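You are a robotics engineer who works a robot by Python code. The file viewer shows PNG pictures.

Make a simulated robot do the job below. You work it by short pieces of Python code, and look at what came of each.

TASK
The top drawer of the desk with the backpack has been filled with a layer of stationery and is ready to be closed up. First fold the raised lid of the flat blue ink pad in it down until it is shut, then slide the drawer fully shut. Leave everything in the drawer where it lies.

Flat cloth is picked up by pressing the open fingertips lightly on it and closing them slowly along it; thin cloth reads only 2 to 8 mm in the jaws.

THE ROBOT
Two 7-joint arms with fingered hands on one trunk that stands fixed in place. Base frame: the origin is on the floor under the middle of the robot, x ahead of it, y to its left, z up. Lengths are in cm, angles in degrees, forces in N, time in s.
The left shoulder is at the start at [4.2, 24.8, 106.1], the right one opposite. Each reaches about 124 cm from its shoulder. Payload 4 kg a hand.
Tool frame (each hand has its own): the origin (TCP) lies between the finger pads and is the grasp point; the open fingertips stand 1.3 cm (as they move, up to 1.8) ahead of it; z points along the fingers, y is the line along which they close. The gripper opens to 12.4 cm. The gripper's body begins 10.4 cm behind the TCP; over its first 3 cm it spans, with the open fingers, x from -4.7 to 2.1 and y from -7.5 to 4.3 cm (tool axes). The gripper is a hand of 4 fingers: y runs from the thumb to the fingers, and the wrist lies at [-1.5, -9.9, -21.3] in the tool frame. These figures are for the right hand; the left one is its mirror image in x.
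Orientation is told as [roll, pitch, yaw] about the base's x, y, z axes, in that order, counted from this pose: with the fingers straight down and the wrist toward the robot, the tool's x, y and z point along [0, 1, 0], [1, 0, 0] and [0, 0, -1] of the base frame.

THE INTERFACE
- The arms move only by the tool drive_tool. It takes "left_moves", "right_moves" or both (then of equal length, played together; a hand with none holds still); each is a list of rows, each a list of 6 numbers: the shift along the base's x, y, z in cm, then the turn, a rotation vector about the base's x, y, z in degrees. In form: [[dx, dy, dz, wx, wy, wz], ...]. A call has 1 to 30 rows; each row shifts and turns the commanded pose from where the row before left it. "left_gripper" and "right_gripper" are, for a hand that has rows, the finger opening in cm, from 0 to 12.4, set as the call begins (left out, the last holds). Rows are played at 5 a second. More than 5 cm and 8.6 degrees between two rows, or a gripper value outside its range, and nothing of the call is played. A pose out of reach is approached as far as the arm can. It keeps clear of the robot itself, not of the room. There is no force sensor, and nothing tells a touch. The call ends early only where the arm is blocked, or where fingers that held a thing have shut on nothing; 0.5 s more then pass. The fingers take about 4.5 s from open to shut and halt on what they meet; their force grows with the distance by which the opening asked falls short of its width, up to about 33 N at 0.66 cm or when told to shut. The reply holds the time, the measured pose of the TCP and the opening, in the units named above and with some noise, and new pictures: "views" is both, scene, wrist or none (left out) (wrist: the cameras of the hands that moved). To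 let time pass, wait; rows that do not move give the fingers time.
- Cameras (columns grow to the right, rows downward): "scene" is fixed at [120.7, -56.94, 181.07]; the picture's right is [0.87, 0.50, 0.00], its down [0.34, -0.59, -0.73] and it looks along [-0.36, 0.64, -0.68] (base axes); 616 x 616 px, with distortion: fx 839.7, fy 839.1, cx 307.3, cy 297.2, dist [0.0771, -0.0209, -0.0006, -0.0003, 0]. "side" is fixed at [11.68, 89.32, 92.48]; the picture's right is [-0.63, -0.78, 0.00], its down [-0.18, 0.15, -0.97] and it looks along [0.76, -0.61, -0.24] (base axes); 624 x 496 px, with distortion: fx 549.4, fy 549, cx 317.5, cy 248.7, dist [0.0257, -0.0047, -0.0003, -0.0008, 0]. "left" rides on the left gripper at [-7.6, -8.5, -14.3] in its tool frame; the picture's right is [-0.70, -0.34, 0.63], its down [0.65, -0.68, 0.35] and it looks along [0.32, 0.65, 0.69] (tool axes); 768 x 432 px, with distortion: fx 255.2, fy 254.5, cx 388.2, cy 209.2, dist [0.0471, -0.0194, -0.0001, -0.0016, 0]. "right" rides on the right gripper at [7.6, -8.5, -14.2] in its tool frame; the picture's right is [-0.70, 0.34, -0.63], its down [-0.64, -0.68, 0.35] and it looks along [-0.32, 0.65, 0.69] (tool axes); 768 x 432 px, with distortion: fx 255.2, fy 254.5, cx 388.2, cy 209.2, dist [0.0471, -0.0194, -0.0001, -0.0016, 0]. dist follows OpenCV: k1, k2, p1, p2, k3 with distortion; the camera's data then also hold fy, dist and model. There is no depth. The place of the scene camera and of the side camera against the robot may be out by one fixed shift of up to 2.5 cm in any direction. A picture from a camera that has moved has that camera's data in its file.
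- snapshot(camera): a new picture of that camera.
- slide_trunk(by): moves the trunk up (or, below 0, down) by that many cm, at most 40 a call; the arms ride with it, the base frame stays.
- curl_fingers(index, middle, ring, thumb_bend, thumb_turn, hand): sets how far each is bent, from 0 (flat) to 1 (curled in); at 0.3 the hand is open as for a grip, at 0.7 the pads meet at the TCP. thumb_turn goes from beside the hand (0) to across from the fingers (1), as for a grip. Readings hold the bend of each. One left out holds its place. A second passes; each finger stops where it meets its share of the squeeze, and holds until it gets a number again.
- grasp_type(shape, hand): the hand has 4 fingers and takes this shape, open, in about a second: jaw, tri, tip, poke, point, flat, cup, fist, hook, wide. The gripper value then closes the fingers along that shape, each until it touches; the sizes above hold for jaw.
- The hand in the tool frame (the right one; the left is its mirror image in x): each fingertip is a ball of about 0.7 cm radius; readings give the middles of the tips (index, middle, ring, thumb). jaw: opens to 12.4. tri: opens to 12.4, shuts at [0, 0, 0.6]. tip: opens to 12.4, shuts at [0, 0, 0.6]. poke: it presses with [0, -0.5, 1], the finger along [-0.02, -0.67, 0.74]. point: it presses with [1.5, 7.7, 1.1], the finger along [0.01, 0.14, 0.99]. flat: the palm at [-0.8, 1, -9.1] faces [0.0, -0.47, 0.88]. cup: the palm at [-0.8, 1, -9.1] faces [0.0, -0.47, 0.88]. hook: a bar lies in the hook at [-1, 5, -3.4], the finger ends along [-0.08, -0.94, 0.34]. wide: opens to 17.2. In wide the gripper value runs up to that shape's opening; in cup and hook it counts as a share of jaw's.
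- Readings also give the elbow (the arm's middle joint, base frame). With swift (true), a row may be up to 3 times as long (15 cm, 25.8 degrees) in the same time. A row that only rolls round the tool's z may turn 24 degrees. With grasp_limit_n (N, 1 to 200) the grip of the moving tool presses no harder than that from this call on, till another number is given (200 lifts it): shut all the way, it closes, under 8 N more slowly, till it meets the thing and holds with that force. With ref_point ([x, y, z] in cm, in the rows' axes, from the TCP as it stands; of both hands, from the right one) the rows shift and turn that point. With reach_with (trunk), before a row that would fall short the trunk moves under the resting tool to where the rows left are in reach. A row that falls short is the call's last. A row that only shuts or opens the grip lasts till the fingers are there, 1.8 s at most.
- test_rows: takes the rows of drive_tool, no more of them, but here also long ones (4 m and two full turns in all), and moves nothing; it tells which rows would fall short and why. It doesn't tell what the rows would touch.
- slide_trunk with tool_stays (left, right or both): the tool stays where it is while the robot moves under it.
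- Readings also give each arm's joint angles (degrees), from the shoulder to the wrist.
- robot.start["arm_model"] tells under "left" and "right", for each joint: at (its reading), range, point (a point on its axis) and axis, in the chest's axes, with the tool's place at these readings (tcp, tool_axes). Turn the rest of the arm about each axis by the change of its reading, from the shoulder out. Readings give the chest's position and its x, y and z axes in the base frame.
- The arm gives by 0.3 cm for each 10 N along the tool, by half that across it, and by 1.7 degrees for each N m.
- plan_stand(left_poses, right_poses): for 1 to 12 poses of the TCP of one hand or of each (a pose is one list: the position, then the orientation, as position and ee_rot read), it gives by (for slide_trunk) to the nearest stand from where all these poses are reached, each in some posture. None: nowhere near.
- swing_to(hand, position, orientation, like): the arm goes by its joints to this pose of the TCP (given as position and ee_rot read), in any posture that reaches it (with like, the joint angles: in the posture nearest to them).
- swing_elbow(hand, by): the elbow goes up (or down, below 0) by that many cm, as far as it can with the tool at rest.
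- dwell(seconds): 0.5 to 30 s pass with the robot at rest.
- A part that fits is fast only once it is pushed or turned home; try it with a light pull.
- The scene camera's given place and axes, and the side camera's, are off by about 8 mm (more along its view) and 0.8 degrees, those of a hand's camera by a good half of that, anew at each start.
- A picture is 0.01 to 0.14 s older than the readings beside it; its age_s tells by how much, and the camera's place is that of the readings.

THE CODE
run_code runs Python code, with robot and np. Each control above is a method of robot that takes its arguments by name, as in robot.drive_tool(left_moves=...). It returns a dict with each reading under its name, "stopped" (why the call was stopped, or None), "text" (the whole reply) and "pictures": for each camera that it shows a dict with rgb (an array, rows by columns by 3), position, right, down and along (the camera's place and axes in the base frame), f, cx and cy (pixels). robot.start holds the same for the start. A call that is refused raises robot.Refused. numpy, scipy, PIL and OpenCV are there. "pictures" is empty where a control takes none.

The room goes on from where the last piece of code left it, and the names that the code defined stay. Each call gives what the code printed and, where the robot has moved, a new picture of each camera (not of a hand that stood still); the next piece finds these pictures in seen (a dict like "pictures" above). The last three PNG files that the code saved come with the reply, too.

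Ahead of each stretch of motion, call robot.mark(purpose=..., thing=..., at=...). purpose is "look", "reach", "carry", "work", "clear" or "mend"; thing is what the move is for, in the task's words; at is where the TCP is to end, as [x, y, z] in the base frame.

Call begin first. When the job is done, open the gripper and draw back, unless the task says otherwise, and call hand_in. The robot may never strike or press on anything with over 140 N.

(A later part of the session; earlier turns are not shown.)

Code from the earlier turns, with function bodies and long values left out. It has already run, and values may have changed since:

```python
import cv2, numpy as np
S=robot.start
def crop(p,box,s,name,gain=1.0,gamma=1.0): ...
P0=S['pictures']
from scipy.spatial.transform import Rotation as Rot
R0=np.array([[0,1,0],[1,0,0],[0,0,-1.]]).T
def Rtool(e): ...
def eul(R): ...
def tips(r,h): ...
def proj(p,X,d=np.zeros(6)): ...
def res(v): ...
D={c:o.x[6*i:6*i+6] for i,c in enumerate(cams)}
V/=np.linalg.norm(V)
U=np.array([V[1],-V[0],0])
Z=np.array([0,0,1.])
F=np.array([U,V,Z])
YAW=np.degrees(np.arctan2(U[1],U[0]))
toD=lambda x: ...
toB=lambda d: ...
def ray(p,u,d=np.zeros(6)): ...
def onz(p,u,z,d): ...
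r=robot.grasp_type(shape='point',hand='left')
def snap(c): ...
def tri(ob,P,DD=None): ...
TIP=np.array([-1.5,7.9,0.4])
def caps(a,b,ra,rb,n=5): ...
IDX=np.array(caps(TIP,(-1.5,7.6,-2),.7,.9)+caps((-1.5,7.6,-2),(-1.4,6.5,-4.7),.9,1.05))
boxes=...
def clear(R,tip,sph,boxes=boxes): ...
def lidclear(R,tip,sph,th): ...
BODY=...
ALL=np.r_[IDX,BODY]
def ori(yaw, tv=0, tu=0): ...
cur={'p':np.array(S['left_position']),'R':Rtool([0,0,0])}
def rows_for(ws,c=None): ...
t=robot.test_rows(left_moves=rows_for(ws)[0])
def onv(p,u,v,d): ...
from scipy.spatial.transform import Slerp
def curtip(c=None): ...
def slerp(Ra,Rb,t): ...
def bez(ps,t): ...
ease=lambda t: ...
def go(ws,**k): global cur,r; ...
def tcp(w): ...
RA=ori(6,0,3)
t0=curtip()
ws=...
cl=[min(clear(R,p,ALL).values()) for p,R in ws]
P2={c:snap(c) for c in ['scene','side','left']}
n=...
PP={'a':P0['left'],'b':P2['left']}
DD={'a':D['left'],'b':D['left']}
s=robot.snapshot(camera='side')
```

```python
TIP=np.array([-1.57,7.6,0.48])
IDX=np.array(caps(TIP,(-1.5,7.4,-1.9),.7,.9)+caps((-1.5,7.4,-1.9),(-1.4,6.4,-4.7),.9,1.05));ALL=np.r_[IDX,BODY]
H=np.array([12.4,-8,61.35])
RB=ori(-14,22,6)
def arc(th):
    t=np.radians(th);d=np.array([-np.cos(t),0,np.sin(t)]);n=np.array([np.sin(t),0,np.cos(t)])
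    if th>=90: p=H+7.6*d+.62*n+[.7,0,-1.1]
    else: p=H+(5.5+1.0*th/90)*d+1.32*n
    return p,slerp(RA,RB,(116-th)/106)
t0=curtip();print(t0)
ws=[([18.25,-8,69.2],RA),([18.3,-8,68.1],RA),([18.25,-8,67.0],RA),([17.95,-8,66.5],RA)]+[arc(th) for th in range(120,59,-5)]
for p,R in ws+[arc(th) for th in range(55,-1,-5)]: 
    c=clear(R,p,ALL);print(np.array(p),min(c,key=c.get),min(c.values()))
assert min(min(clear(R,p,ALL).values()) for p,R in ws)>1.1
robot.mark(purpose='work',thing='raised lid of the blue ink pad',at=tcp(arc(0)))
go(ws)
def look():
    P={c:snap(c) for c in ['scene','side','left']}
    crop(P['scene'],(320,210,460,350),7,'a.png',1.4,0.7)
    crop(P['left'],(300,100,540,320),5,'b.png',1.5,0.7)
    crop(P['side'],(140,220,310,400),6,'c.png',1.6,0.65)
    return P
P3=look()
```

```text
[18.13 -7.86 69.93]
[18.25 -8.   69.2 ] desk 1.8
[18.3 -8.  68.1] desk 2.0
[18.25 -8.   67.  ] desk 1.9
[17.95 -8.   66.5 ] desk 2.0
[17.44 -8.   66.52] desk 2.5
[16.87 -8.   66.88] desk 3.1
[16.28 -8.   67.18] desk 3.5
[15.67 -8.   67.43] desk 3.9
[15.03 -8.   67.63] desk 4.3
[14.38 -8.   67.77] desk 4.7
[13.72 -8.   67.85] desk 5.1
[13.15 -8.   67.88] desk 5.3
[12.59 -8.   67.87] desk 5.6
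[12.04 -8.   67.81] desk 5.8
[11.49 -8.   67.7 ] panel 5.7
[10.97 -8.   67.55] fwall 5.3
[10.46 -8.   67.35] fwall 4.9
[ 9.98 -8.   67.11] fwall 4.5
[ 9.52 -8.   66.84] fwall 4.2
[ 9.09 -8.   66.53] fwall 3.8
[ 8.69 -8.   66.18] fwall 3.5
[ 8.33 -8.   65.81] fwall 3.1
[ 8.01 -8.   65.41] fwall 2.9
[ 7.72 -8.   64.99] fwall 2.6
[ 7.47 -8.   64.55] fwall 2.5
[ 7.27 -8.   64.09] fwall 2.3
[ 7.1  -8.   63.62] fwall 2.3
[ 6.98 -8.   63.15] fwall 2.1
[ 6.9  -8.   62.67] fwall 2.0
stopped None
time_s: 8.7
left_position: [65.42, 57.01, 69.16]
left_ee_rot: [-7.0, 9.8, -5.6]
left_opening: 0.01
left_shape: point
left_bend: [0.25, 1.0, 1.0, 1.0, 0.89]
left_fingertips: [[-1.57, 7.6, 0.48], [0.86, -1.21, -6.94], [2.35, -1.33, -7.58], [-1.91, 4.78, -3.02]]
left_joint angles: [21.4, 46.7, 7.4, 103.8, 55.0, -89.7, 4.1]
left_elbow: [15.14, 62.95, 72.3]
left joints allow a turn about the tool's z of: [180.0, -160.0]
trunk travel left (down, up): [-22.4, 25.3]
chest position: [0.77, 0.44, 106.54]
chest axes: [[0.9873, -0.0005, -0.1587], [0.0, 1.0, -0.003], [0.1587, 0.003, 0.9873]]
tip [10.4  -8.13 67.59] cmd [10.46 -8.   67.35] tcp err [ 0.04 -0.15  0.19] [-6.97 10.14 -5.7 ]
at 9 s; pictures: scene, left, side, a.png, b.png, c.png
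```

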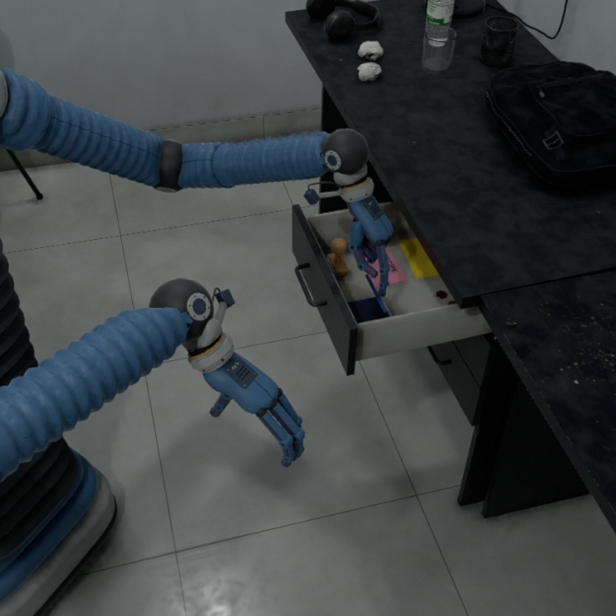

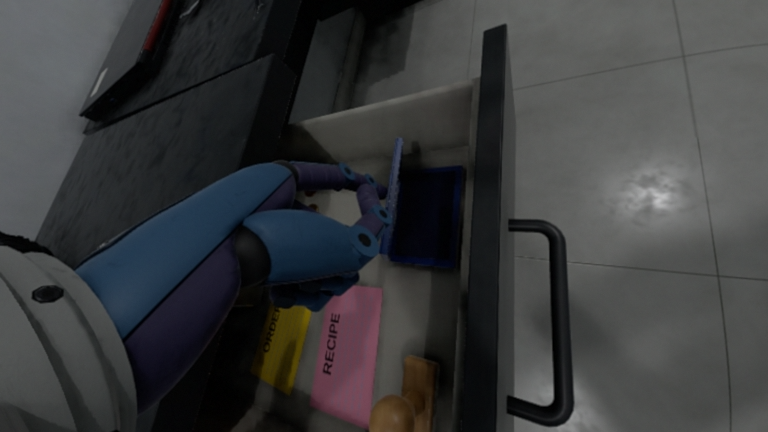

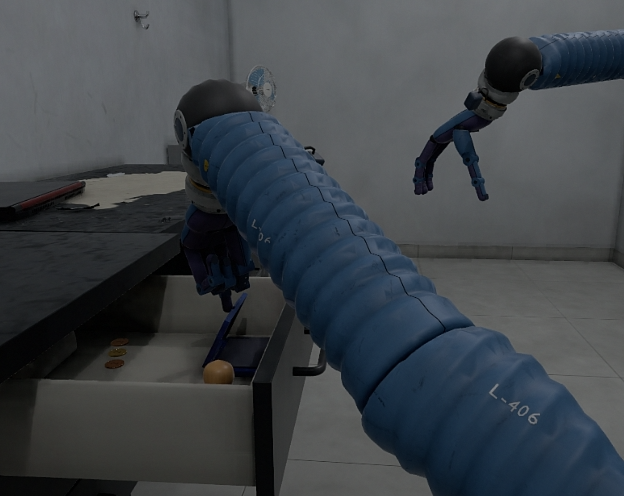

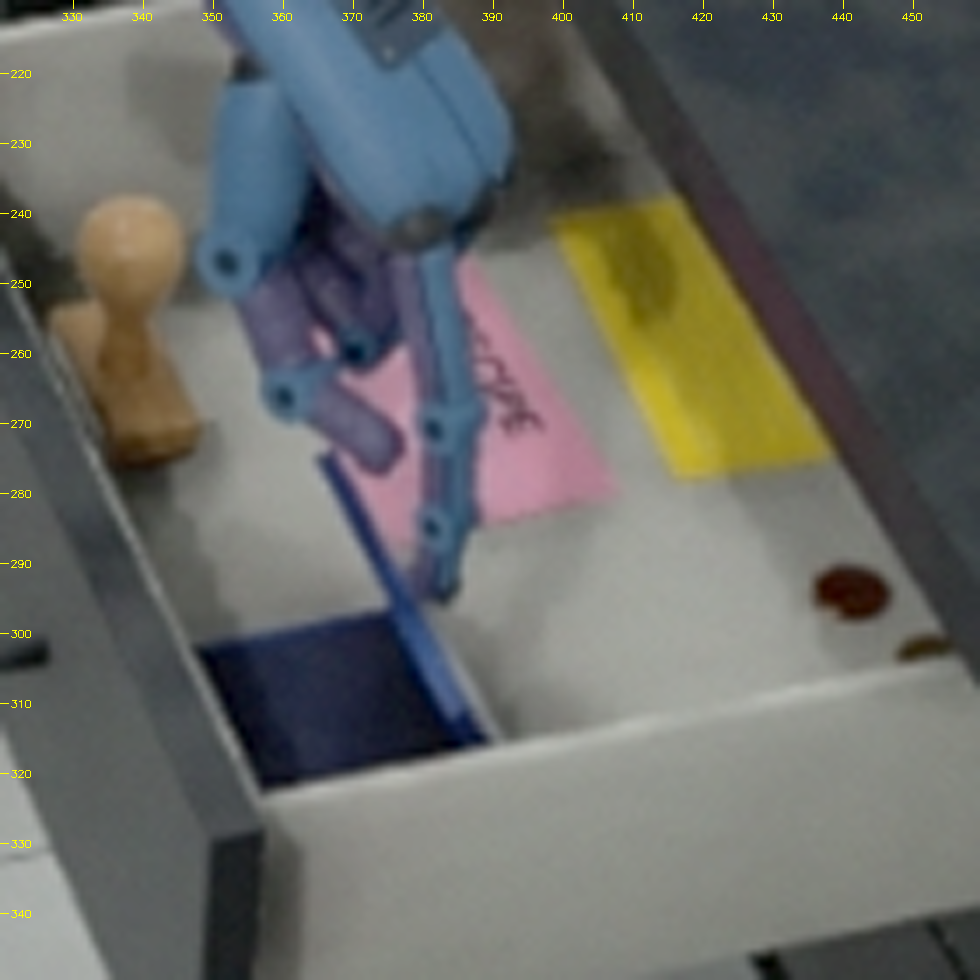

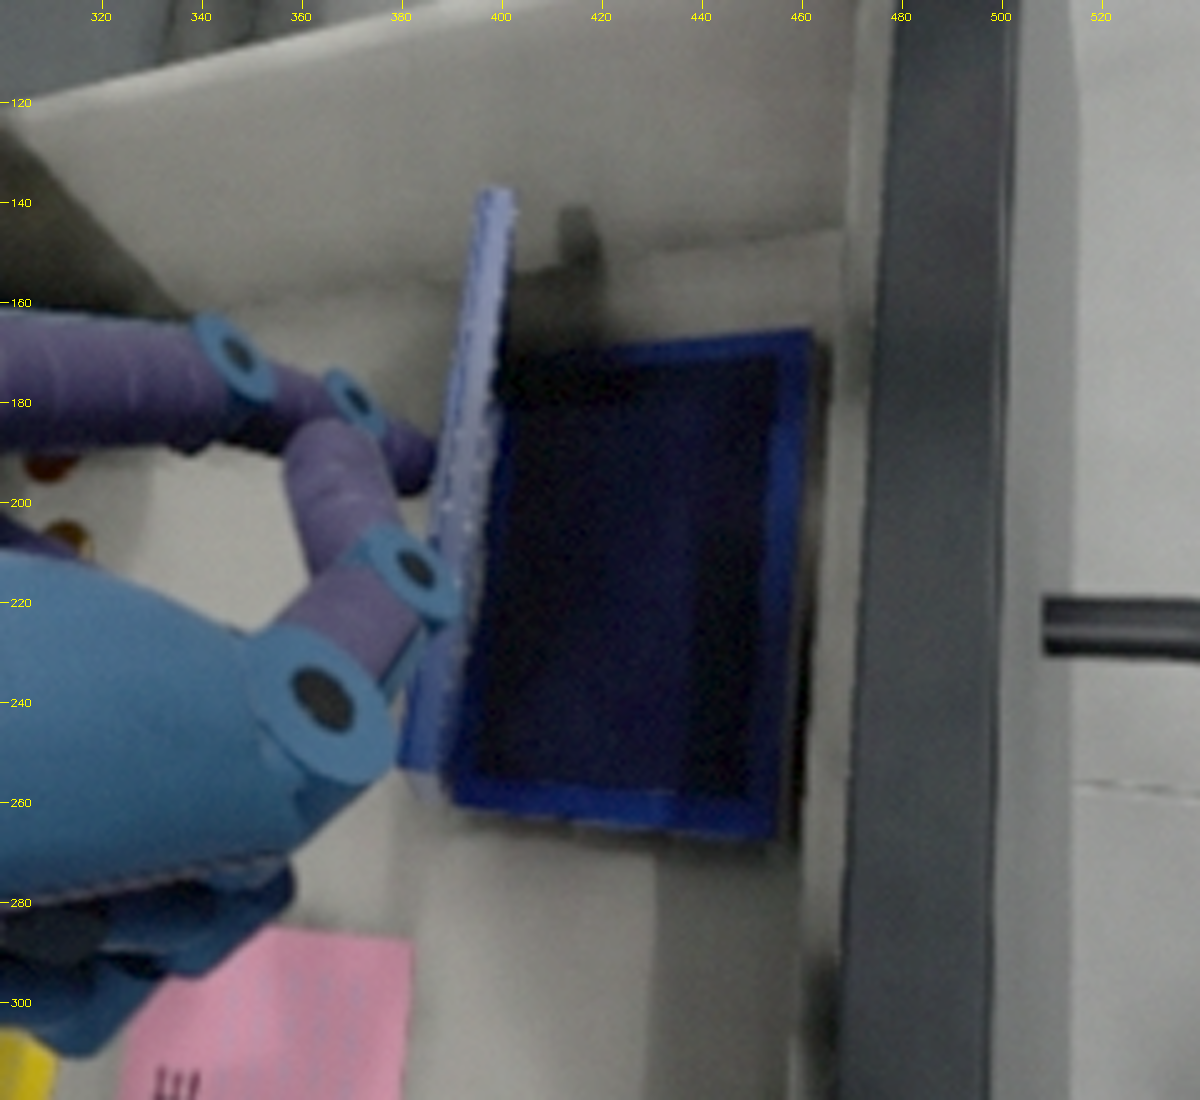

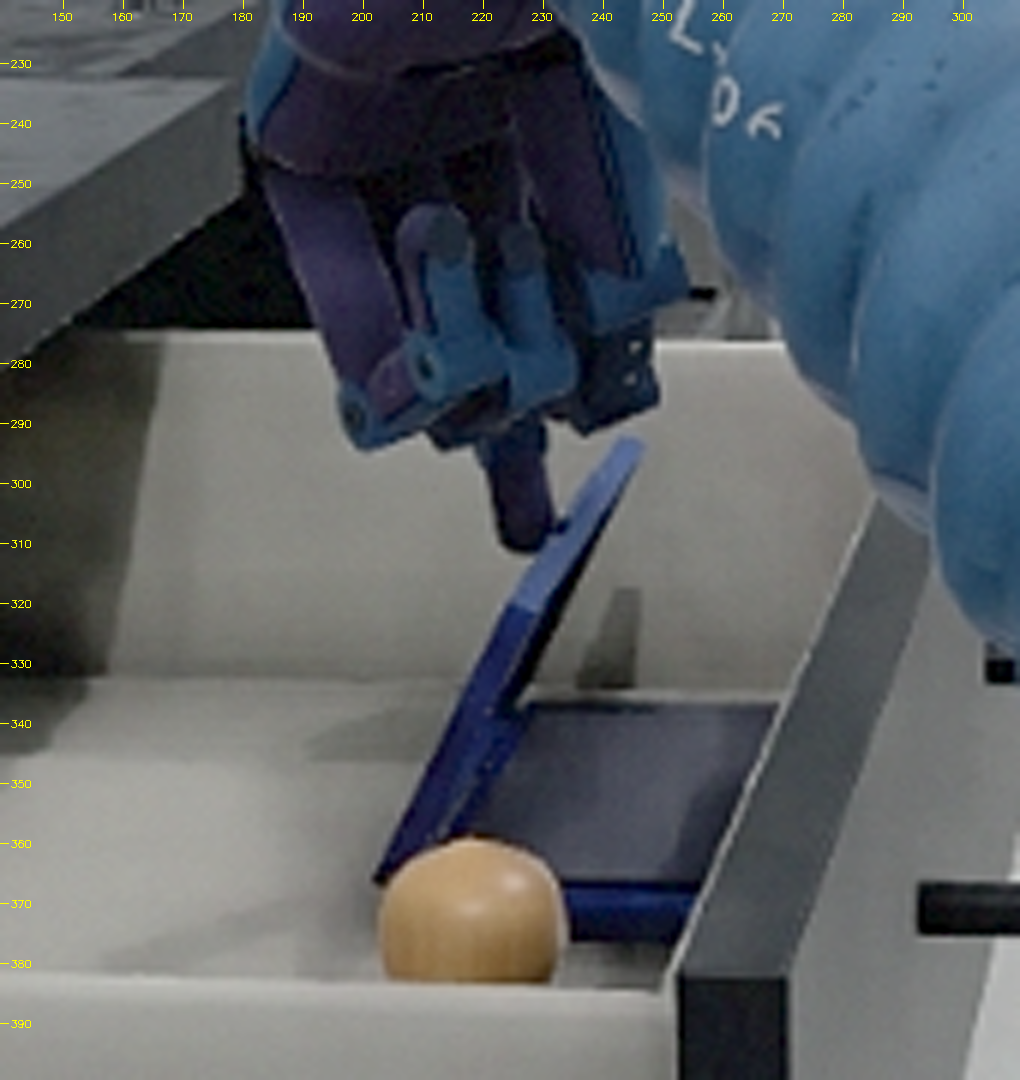

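```python
ws=[]
for th in list(range(55,4,-5))+[2,0]:
    p,R=arc(th);k=(60-th)/60;ws.append((p+np.array([-.15,0,-.2])*k,R))
ws.append((ws[-1][0]+[0,0,-.15],RB))
go(ws)
P4=look()
```

```text
stopped None
time_s: 11.9
left_position: [63.61, 55.93, 64.73]
left_ee_rot: [-17.0, 15.3, -17.4]
left_opening: 0.01
left_shape: point
left_bend: [0.25, 1.0, 1.0, 1.0, 0.89]
left_fingertips: [[-1.57, 7.6, 0.48], [0.86, -1.21, -6.94], [2.35, -1.33, -7.58], [-1.91, 4.78, -3.02]]
left_joint angles: [21.8, 45.6, 5.9, 96.8, 65.4, -93.1, -4.7]
left_elbow: [15.77, 62.31, 71.73]
left joints allow a turn about the tool's z of: [160.0, -180.0]
trunk travel left (down, up): [-22.4, 25.3]
chest position: [0.76, 0.43, 106.54]
chest axes: [[0.9874, -0.0004, -0.1585], [0.0, 1.0, -0.0029], [0.1585, 0.0029, 0.9874]]
tip [ 6.83 -8.01 62.72] cmd [ 6.75 -8.   62.32] tcp err [0.04 0.04 0.36] [-16.76  15.63 -17.48]
at 12 s; pictures: scene, left, side, a.png, b.png, c.png
```

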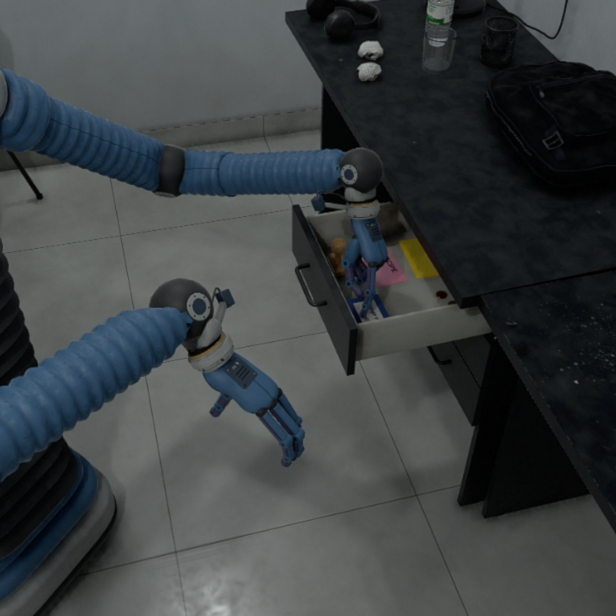

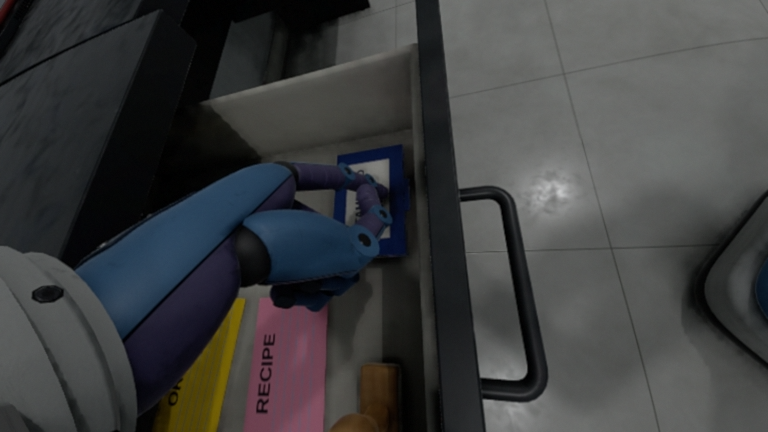

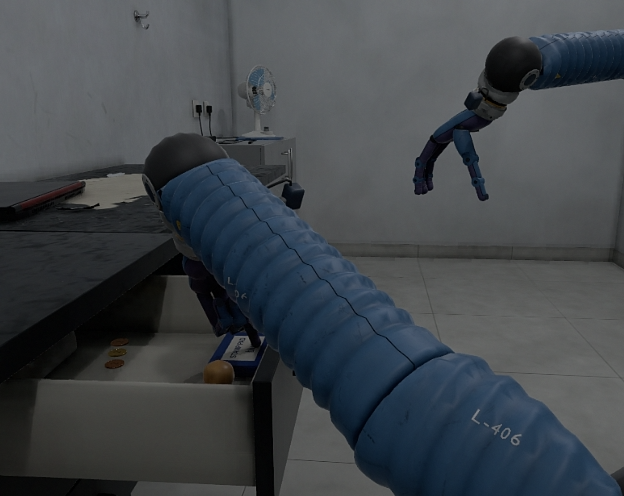

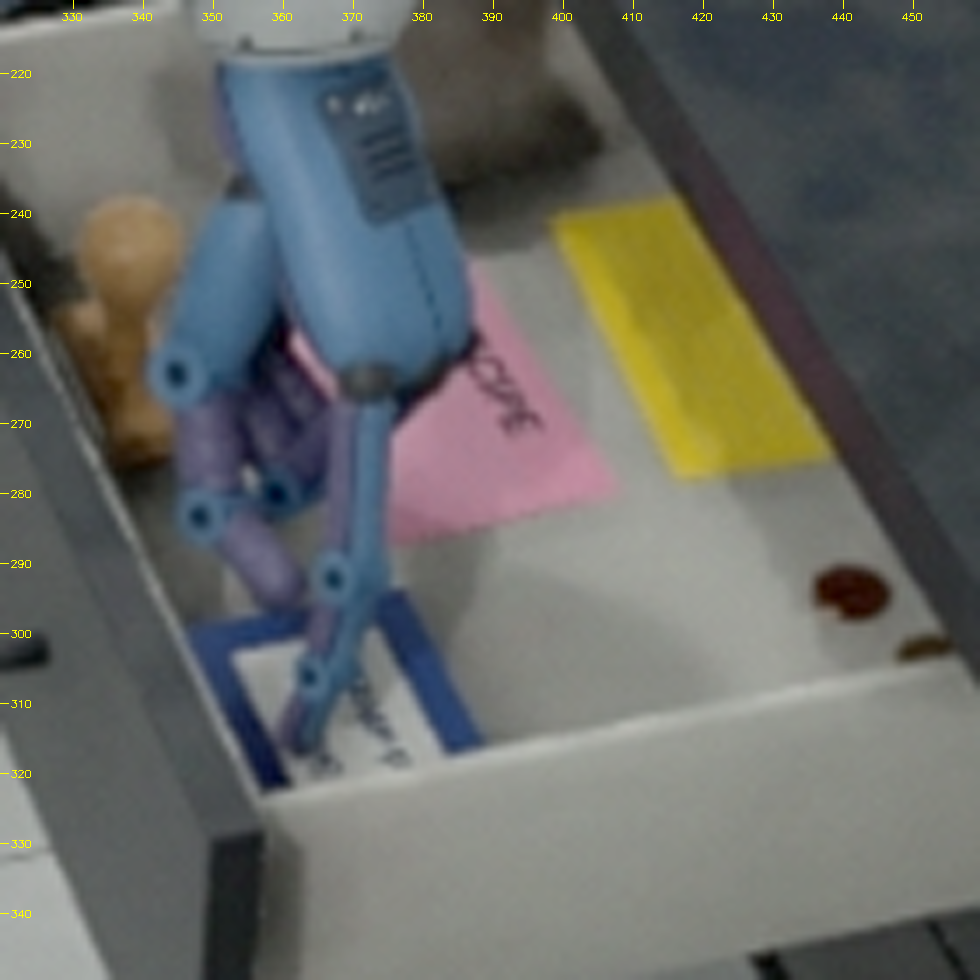

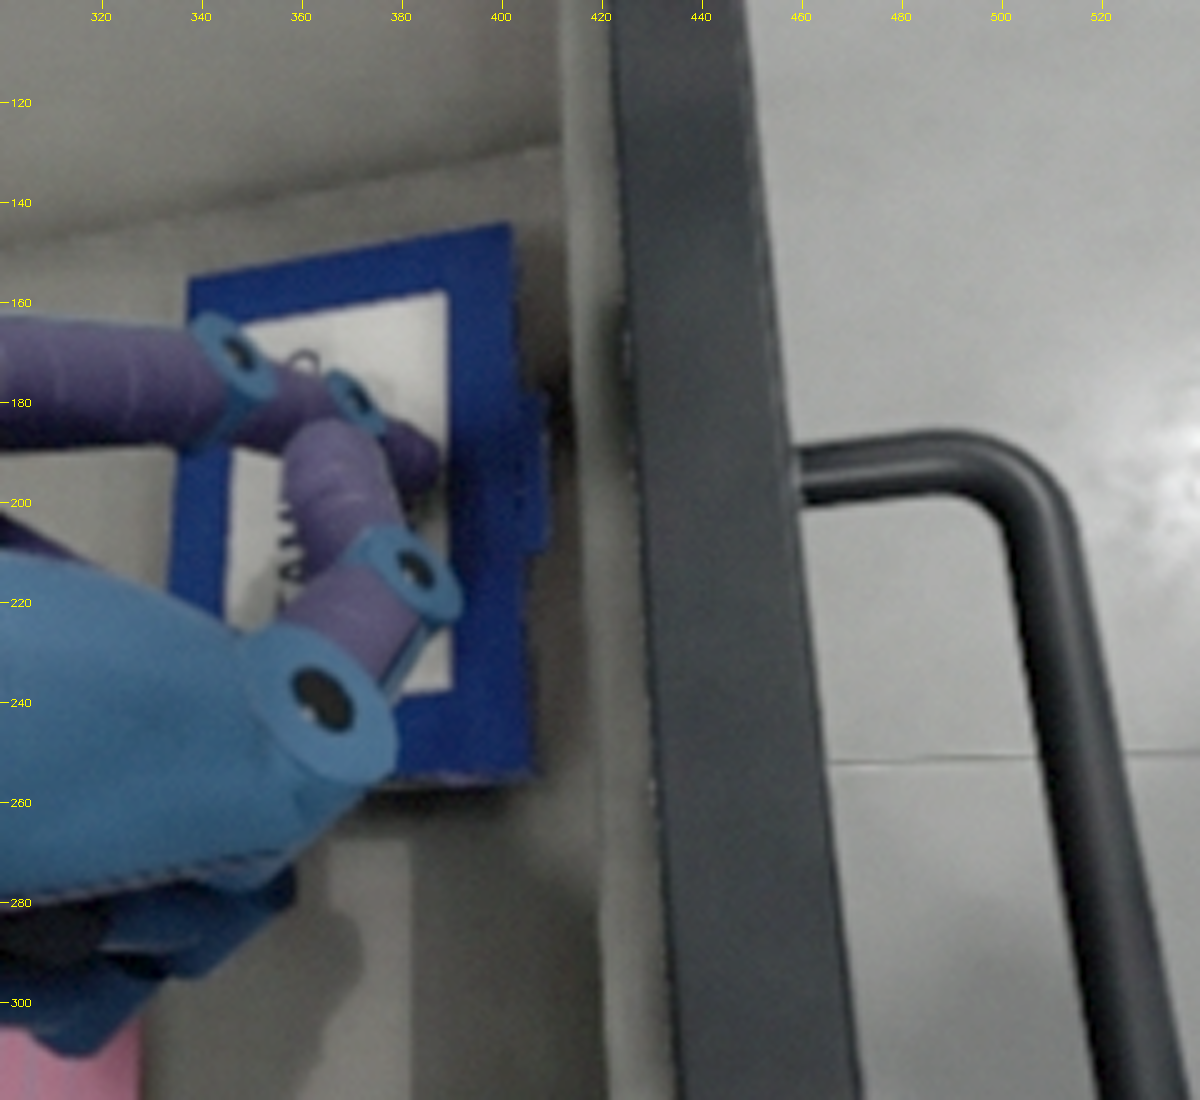

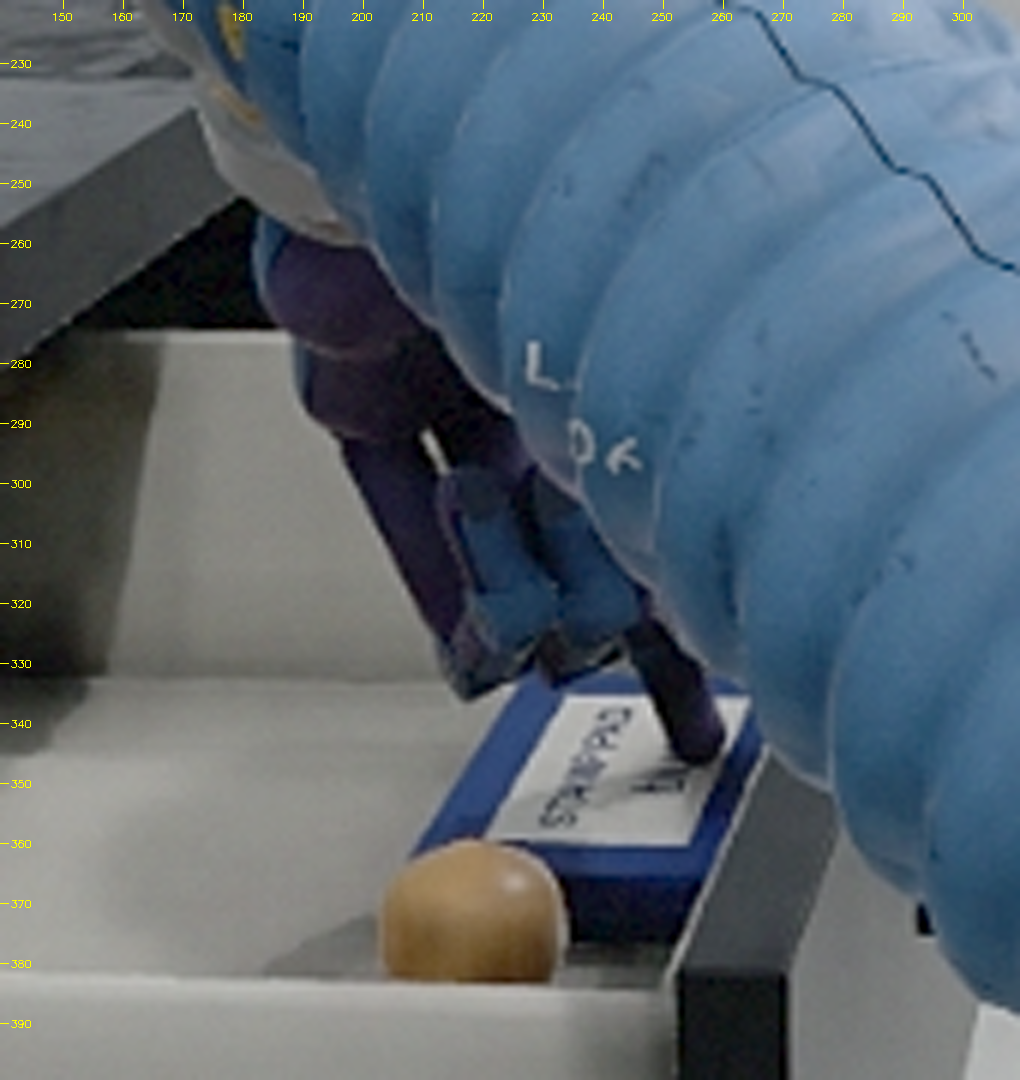

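```python
ims=[snap('side')['rgb'].astype(float) for _ in range(6)];av=np.mean(ims,0)
crop(av,(200,325,275,390),14,'a.png',3,0.7)
for x in (236,243,250,254):
    print(x,av[358:380,x-1:x+2,2].mean(1).round(0))
for u,v in [((235,365.2),-2.5),((255,365.6),-2.5),((237,331.6),-13.4)]: print(onv(P4['side'],u,v,D['side']))
for u,v in [((337.3,155),-13.45),((401.5,144),-13.45),((407,254.5),-2.5)]: print(onv(P4['left'],u,v,D['left']),toD(onz(P4['left'],u,61.95,D['left'])))
for u in [(377.7,293.5),(347,298.7)]: print(onv(P4['scene'],u,-2.5,D['scene']))
print('handle',toD(onz(P4['left'],(516.5,250),65.65,D['left'])),toD(onz(P4['left'],(524,250),65.65,D['left'])),toD(onz(P0['left'],(610,195),65.65,D['left'])),toD(onz(P0['left'],(616,195),65.65,D['left'])))
```

```text
236 [74. 80. 54. 27. 33. 34. 32. 23.  9.  7.  6.  6.  6.  5.  5.  3.  3.  1.  1. 10.  8. 12.]
243 [79. 85. 81. 33. 42. 44. 43. 36. 18. 12. 10.  8.  8.  7.  6.  5.  4.  3.  2.  3.  5.  7.]
250 [78. 84. 86. 31. 40. 42. 41. 36. 24. 20. 13. 11. 10.  9.  8.  6.  5.  4.  3.  6. 11. 10.]
254 [65. 62. 59. 33. 38. 40. 39. 34. 22. 17. 11.  9. 10. 17. 20. 27. 28. 35. 40. 46. 40. 31.]
[ 8.36 -2.5  61.99]
[ 5.82 -2.5  62.02]
[ 10.6  -13.4   61.96]
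[ 12.   -13.45  61.83] [ 11.93 -13.36  61.95]
[  4.92 -13.45  61.71] [  4.86 -13.28  61.95]
[ 5.03 -2.5  60.54] [ 4.71 -2.26 61.95]
[12.12 -2.5  61.85]
[ 5.46 -2.5  62.14]
handle [-3.08 -1.5  65.65] [-3.49 -1.47 65.65] [-3.1   0.44 65.65] [-3.51  0.45 65.65]
at 12 s; pictures: a.png
```

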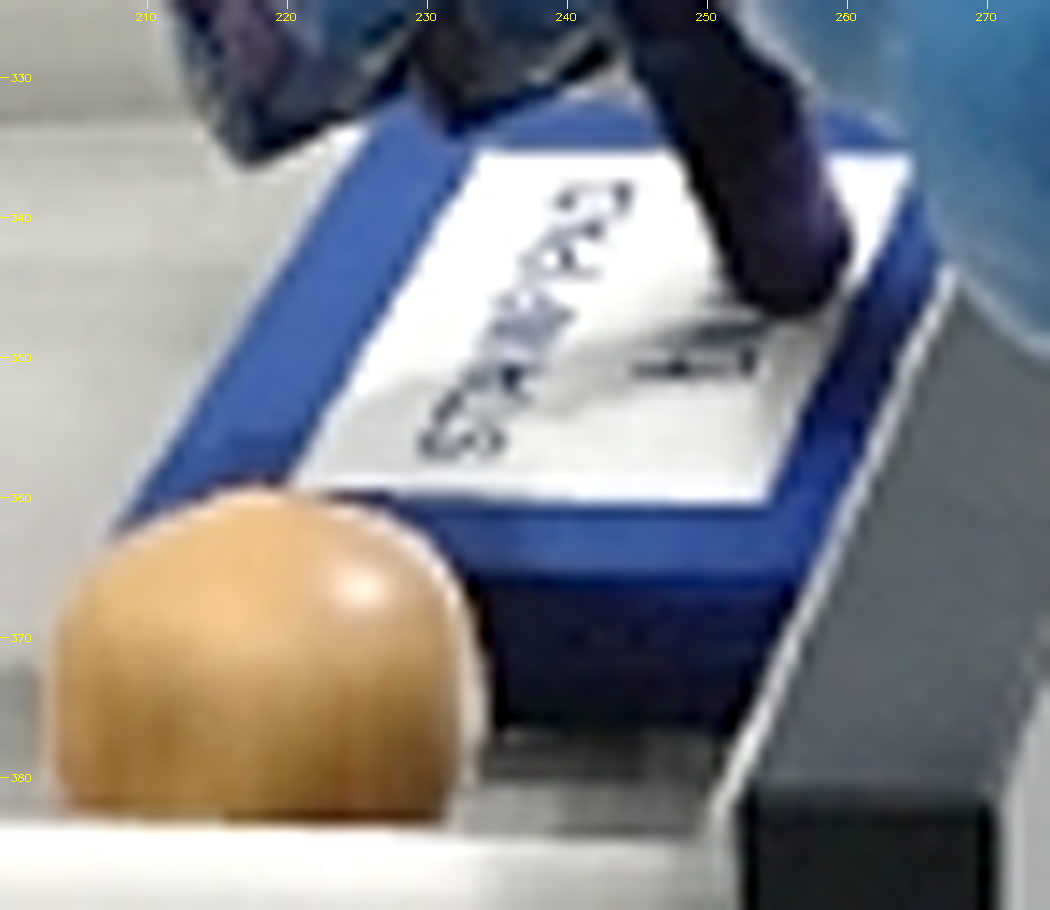

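```python
RP=Rtool([0,-65,YAW-2])
bx=dict(boxes);bx['handle']=([-3.6,-6.3,65.2],[0,6.3,66.1]);bx['pad']=([4.5,-13.5,60],[12.6,-2.4,62])
t0=curtip();n=22
ctrl=[t0,[8.2,-8,73],[9,-7,81],[-2,-3,79],[-8,0,69],[-3.0,0,67.9]]
ts=np.linspace(0,1,400);pts=np.array([bez(ctrl,t) for t in ts]);L=np.r_[0,np.cumsum(np.linalg.norm(np.diff(pts,axis=0),axis=1))]
def prof(t,a=.22):
    v=1/(1-a)
    return v*t*t/(2*a) if t<a else (1-v*(1-t)**2/(2*a) if t>1-a else v*(t-a/2))
WS=[]
for i in range(1,n+1):
    s=prof(i/n);p=bez(ctrl,np.interp(s*L[-1],L,ts));WS.append((p,slerp(RB,RP,prof(np.clip((i-4)/(n-4),0,1)))))
rows,_=rows_for(WS)
for (p,R),row in zip(WS,rows):
    c=clear(R,p,ALL,bx);w=p+F@R@(np.array([1.5,-9.9,-21.3])-TIP)
    print(p,min(c,key=c.get),min(c.values()),'wrist',w,round(np.linalg.norm(row[:3]),1),round(np.linalg.norm(row[3:]),1))
print(clear(RP,[-.7,0,67.9],ALL,bx),[clear(RP,[u,0,67.9],ALL)['desk'] for u in (20,24,27,29.2,30)])
print(robot.test_rows(left_moves=rows_for(WS+[([10,0,67.9],RP),([20,0,67.9],RP),([29.6,0,67.9],RP)])[0])['text'])
```

```text
[ 6.78 -8.   62.51] pad -0.2 wrist [ 9.99  6.36 86.45] 0.2 0.0
[ 6.85 -8.   63.06] pad 0.4 wrist [10.07  6.36 87.01] 0.6 0.0
[ 6.97 -7.99 63.99] pad 1.3 wrist [10.19  6.37 87.94] 0.9 0.0
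[ 7.13 -7.96 65.3 ] fwall 2.6 wrist [10.35  6.4  89.24] 1.3 0.0
[ 7.29 -7.9  66.97] fwall 3.5 wrist [10.07  6.6  90.89] 1.6 0.9
[ 7.38 -7.79 68.78] fwall 4.0 wrist [ 8.86  7.13 92.56] 1.6 2.8
[ 7.34 -7.6  70.59] fwall 4.1 wrist [ 6.64  7.91 94.02] 1.6 4.7
[ 7.1  -7.32 72.36] fwall 4.6 wrist [ 3.34  8.84 95.05] 1.5 6.5
[ 6.53 -6.89 74.03] panel 5.1 wrist [-0.61  9.73 95.54] 1.6 7.4
[ 5.52 -6.28 75.39] panel 5.1 wrist [-4.91 10.52 95.37] 1.7 7.4
[ 4.09 -5.51 76.16] panel 4.9 wrist [-9.46 11.16 94.29] 1.9 7.4
[ 2.48 -4.69 76.27] panel 4.5 wrist [-13.97  11.56  92.26] 2.0 7.4
[ 0.89 -3.91 75.89] panel 4.0 wrist [-18.18  11.64  89.48] 2.1 7.4
[-0.59 -3.16 75.16] panel 3.3 wrist [-21.98  11.4   86.14] 2.2 7.4
[-1.94 -2.45 74.17] panel 2.9 wrist [-25.3   10.87  82.37] 2.2 7.4
[-3.11 -1.77 72.97] panel 2.9 wrist [-28.06  10.06  78.26] 2.2 7.4
[-4.04 -1.12 71.56] panel 3.4 wrist [-30.16   9.02  73.86] 2.2 7.4
[-4.52 -0.55 70.05] handle 3.4 wrist [-31.38   7.7   69.35] 2.1 7.4
[-4.33 -0.18 68.83] handle 2.1 wrist [-31.48   6.28  65.48] 1.8 6.5
[-3.7  -0.03 68.17] handle 1.4 wrist [-30.84   5.09  62.97] 1.4 4.7
[-3.18 -0.   67.95] handle 1.1 wrist [-30.24   4.29  61.65] 0.8 2.8
[-3.   0.  67.9] handle 1.1 wrist [-30.01   4.02  61.24] 0.3 0.9
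{'desk': 21.2, 'panel': 0.0, 'fwall': 1.5, 'swall': 15.6, 'swall2': 13.1, 'stamp': 7.4, 'handle': 1.0, 'pad': 7.5} [3.4, 2.3, 2.0, 2.0, 2.0]
every row is in reach
left fingertips at the last pose, as now bent (base frame): [[80.0, 74.1, 68.1], [70.8, 68.5, 63.3], [69.3, 69.2, 63.5], [77.1, 70.8, 67.1]]
at 12 s; pictures: scene, side
```

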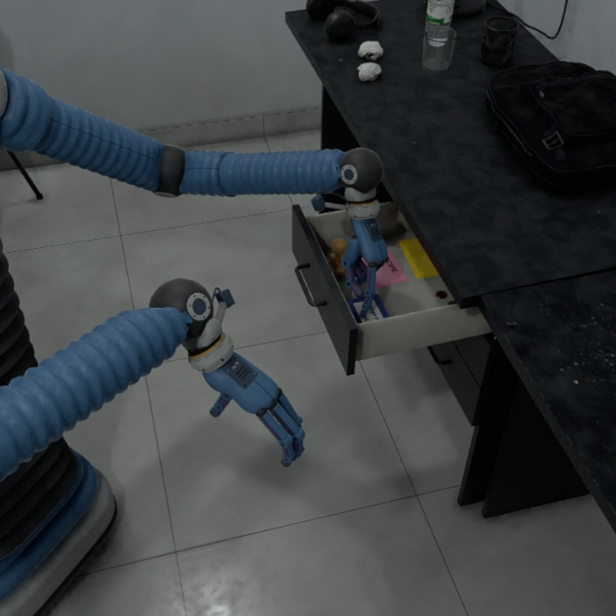

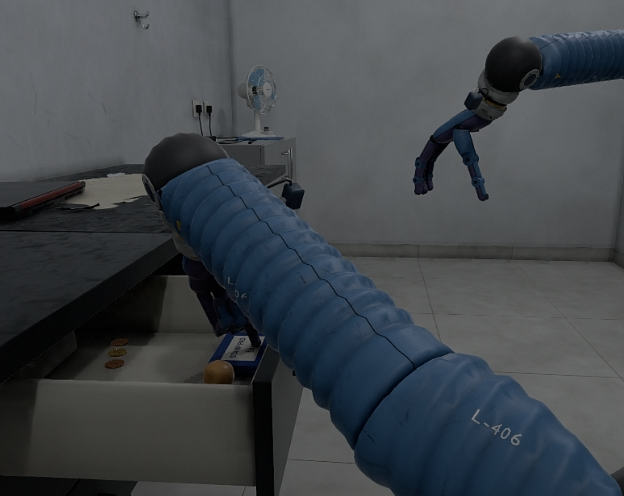

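```python
go([(curtip()+[0,0,-.25],RB)])
zt=toD(tips(r,'left')[0])[2]
t0=curtip()
ctrl=[t0,[8.2,-8,73],[9,-7,81],[-2,-3,79.5],[-8.3,0,69.3],[-3.3,0,68.0]]
pts=np.array([bez(ctrl,t) for t in ts]);L=np.r_[0,np.cumsum(np.linalg.norm(np.diff(pts,axis=0),axis=1))]
WS=[(bez(ctrl,np.interp(prof(i/n)*L[-1],L,ts)),slerp(RB,RP,prof(np.clip((i-4)/(n-4),0,1)))) for i in range(1,n+1)]
if zt>62.5 and not r['stopped']:
    robot.mark(purpose='reach',thing='top drawer',at=tcp(WS[-1]))
    go(WS)
P5=look()
```

```text
stopped None
time_s: 12.6
left_position: [63.53, 55.81, 64.58]
left_ee_rot: [-16.8, 14.7, -17.3]
left_opening: 0.01
left_shape: point
left_bend: [0.25, 1.0, 1.0, 1.0, 0.89]
left_fingertips: [[-1.57, 7.6, 0.48], [0.86, -1.21, -6.94], [2.35, -1.33, -7.58], [-1.91, 4.78, -3.02]]
left_joint angles: [21.5, 45.4, 6.2, 96.9, 65.5, -92.6, -5.0]
left_elbow: [15.66, 62.08, 71.56]
left joints allow a turn about the tool's z of: [160.0, -180.0]
trunk travel left (down, up): [-22.4, 25.3]
chest position: [0.67, 0.21, 106.59]
chest axes: [[0.9874, -0.0003, -0.1581], [-0.0001, 1.0, -0.0027], [0.1581, 0.0027, 0.9874]]
tip [ 6.71 -8.05 62.65] cmd [ 6.75 -8.   62.07] tcp err [-0.04 -0.08  0.46] [-16.76  15.63 -17.48]
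stopped None
time_s: 18.2
left_position: [53.66, 48.82, 61.56]
left_ee_rot: [0.0, -64.9, 44.0]
left_opening: 11.62
left_shape: point
left_bend: [0.25, 1.0, 1.0, 1.0, 0.89]
left_fingertips: [[-1.45, 7.61, 0.39], [0.86, -1.21, -6.94], [2.35, -1.33, -7.58], [-1.91, 4.78, -3.02]]
left_joint angles: [-14.4, 13.0, 2.6, 122.4, -85.1, -48.1, 88.9]
left_elbow: [-12.12, 36.4, 58.05]
left joints allow a turn about the tool's z of: [220.0, -40.0]
trunk travel left (down, up): [-22.4, 25.3]
chest position: [0.69, 0.12, 106.51]
chest axes: [[0.9875, 0.0, -0.1576], [-0.0001, 1.0, -0.0009], [0.1576, 0.0009, 0.9875]]
tip [-3.44 -0.01 68.29] cmd [-3.3 -0.  68. ] tcp err [ 0.04 -0.12  0.25] [  0.   -65.    44.36]
at 18 s; pictures: scene, left, side, a.png, b.png, c.png
```

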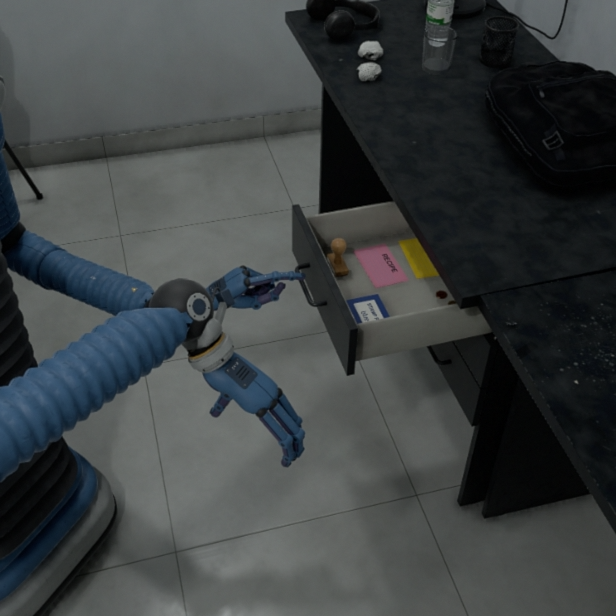

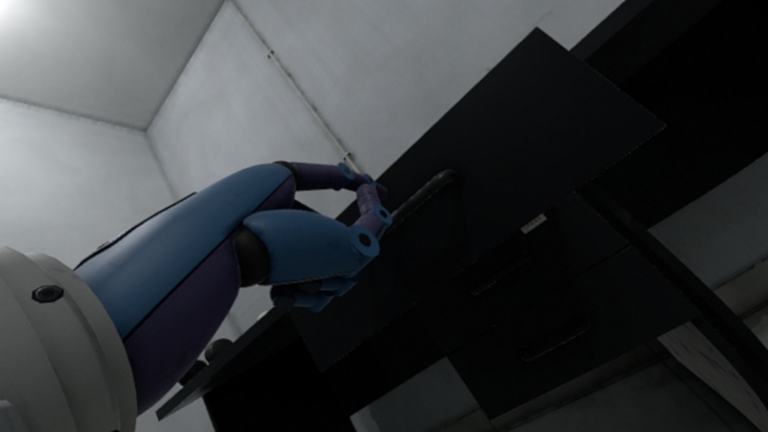

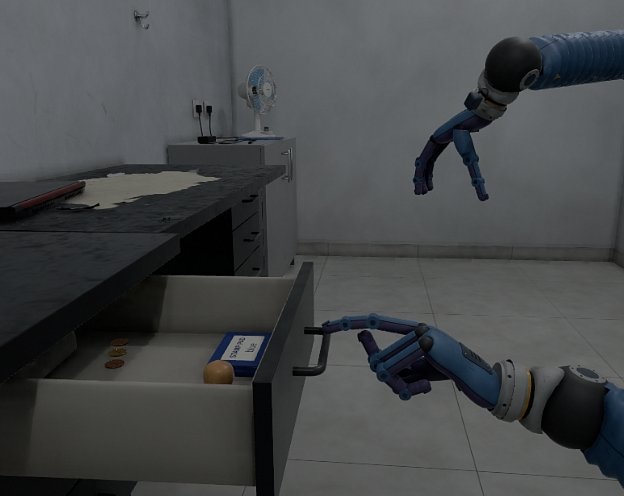

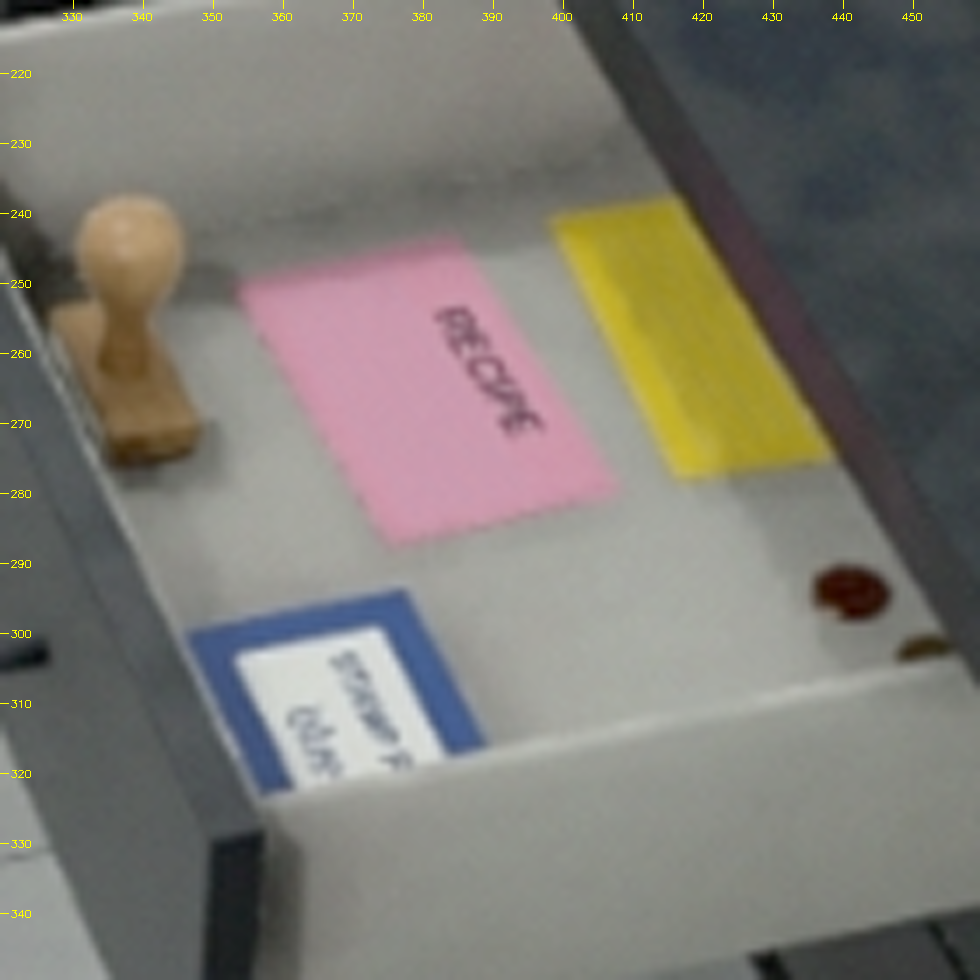

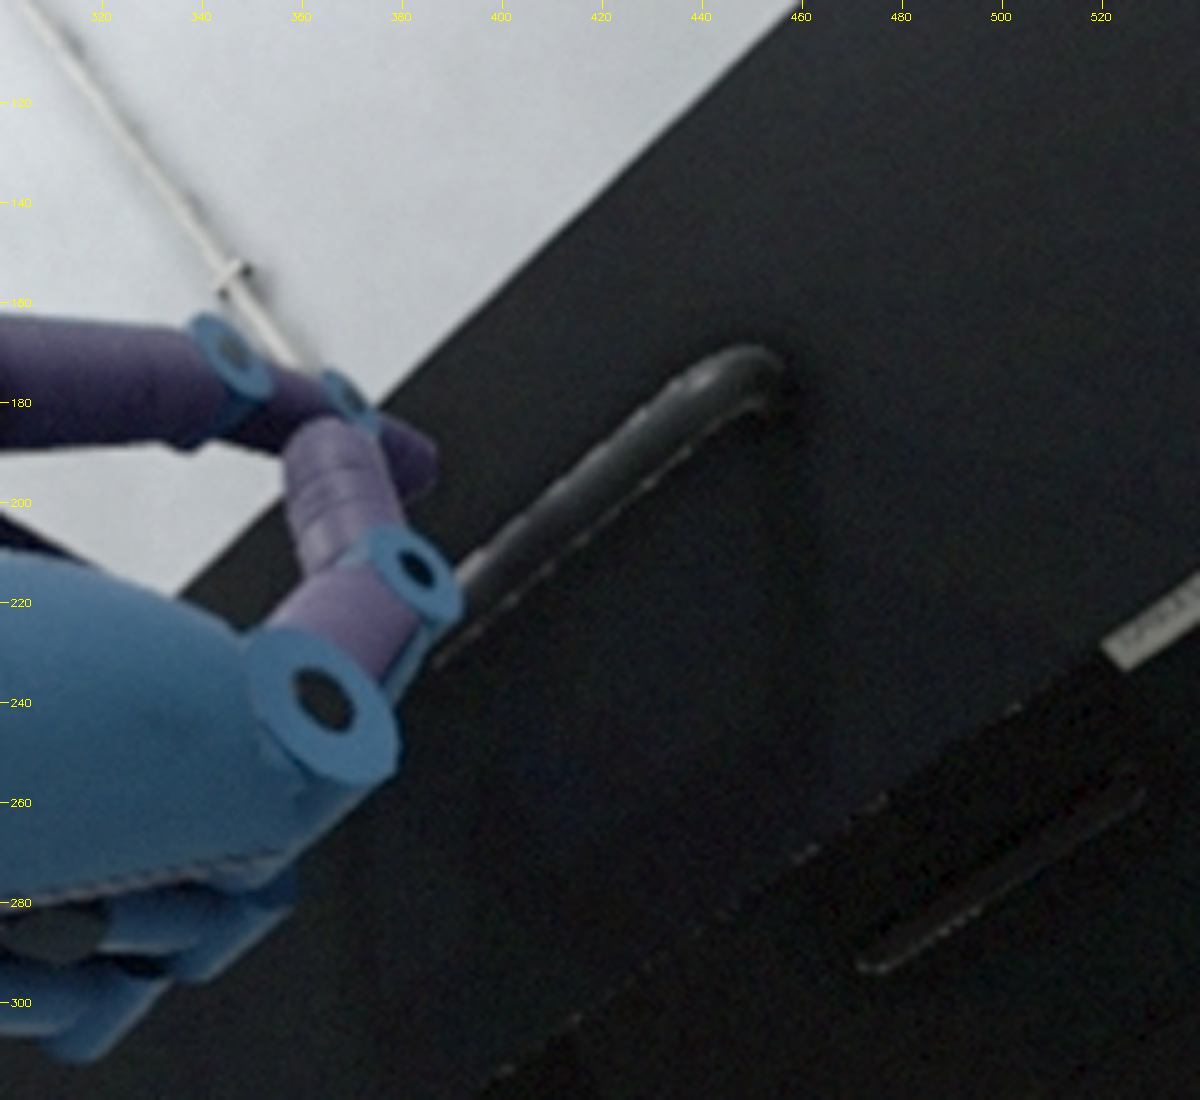

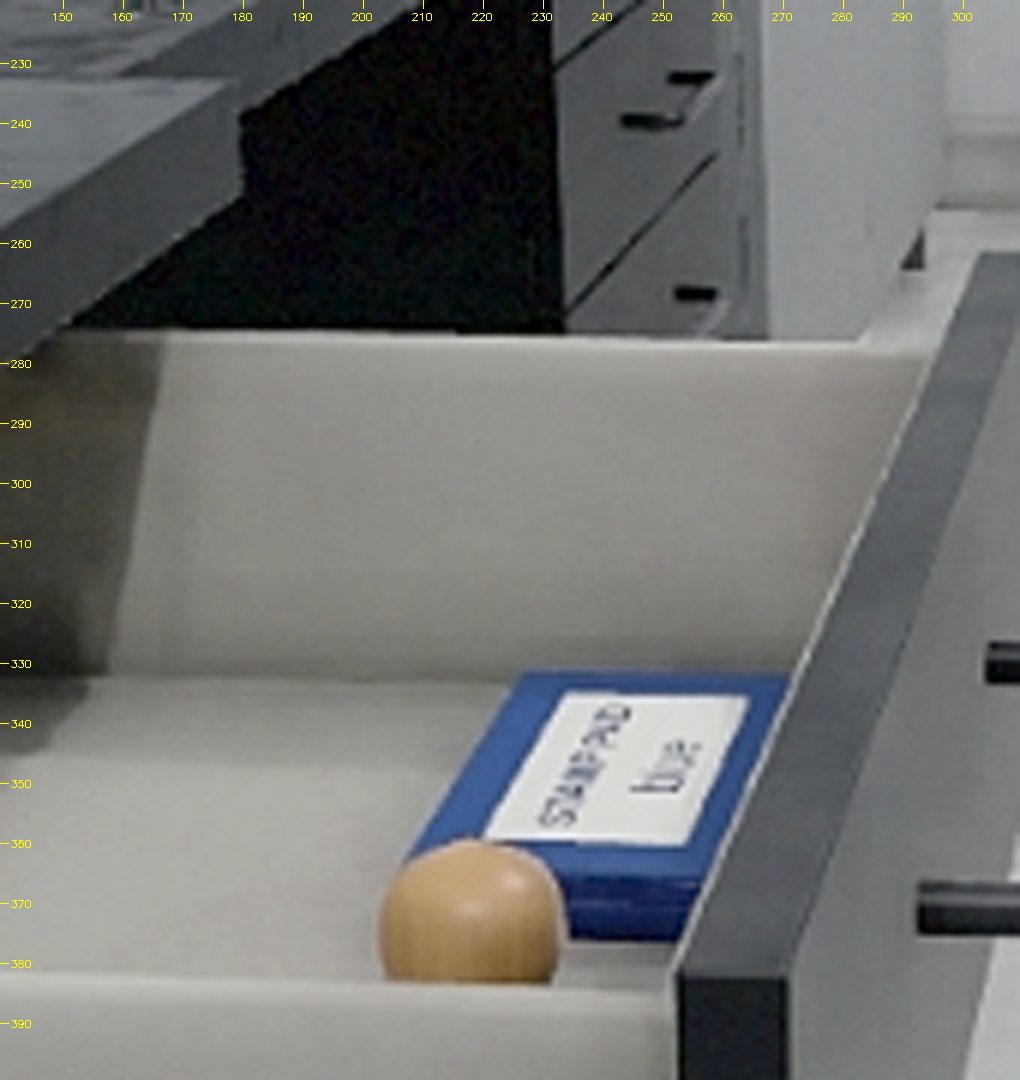

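```python
steps=np.array([.4,.7,.7,.55,.45,.5,.7,1.0,1.3]+[1.55]*13+[1.4,1.15,.9,.7,.5,.35,.2])
us=curtip()[0]+np.cumsum(steps);print(len(us),us)
ws=[([u,0,67.9],RP) for u in us]
robot.mark(purpose='work',thing='top drawer',at=tcp(([29.4,0,67.9],RP)))
go(ws)
def look2():
    P={c:snap(c) for c in ['scene','side','left']}
    for c in P: P[c]['av']=np.mean([P[c]['rgb'].astype(float)]+[snap(c)['rgb'].astype(float) for _ in range(3)],0)
    crop(P['scene']['av'],(380,220,520,440),5,'a.png',2,0.6)
    crop(P['left']['av'],(200,0,768,432),2,'b.png',2,0.6)
    crop(P['side']['av'],(0,220,240,496),4,'c.png',2.5,0.6)
    return P
P6=look2()
```

```text
29 [-2.9  -2.2  -1.5  -0.95 -0.5   0.    0.7   1.7   3.    4.55  6.1   7.65  9.2  10.75 12.3  13.85 15.4  16.95 18.5  20.05 21.6  23.15 24.55 25.7
 26.6  27.3  27.8  28.15 28.35]
stopped None
time_s: 24.2
left_position: [75.35, 71.63, 61.57]
left_ee_rot: [0.2, -65.3, 43.9]
left_opening: 0.01
left_shape: point
left_bend: [0.25, 1.0, 1.0, 1.0, 0.89]
left_fingertips: [[-1.55, 7.63, 0.5], [0.86, -1.21, -6.94], [2.35, -1.33, -7.58], [-1.91, 4.78, -3.02]]
left_joint angles: [11.2, 26.3, 8.6, 90.3, -76.7, -36.3, 96.3]
left_elbow: [9.68, 48.42, 59.81]
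left joints allow a turn about the tool's z of: [310.0, -310.0]
trunk travel left (down, up): [-22.4, 25.3]
chest position: [0.73, 0.19, 106.56]
chest axes: [[0.9874, -0.0003, -0.158], [0.0, 1.0, -0.002], [0.158, 0.002, 0.9874]]
tip [28.1  -0.08 68.29] cmd [28.35 -0.   67.9 ] tcp err [-0.11 -0.22  0.36] [ -0.   -65.    44.36]
at 24 s; pictures: scene, left, side, a.png, b.png, c.png
```

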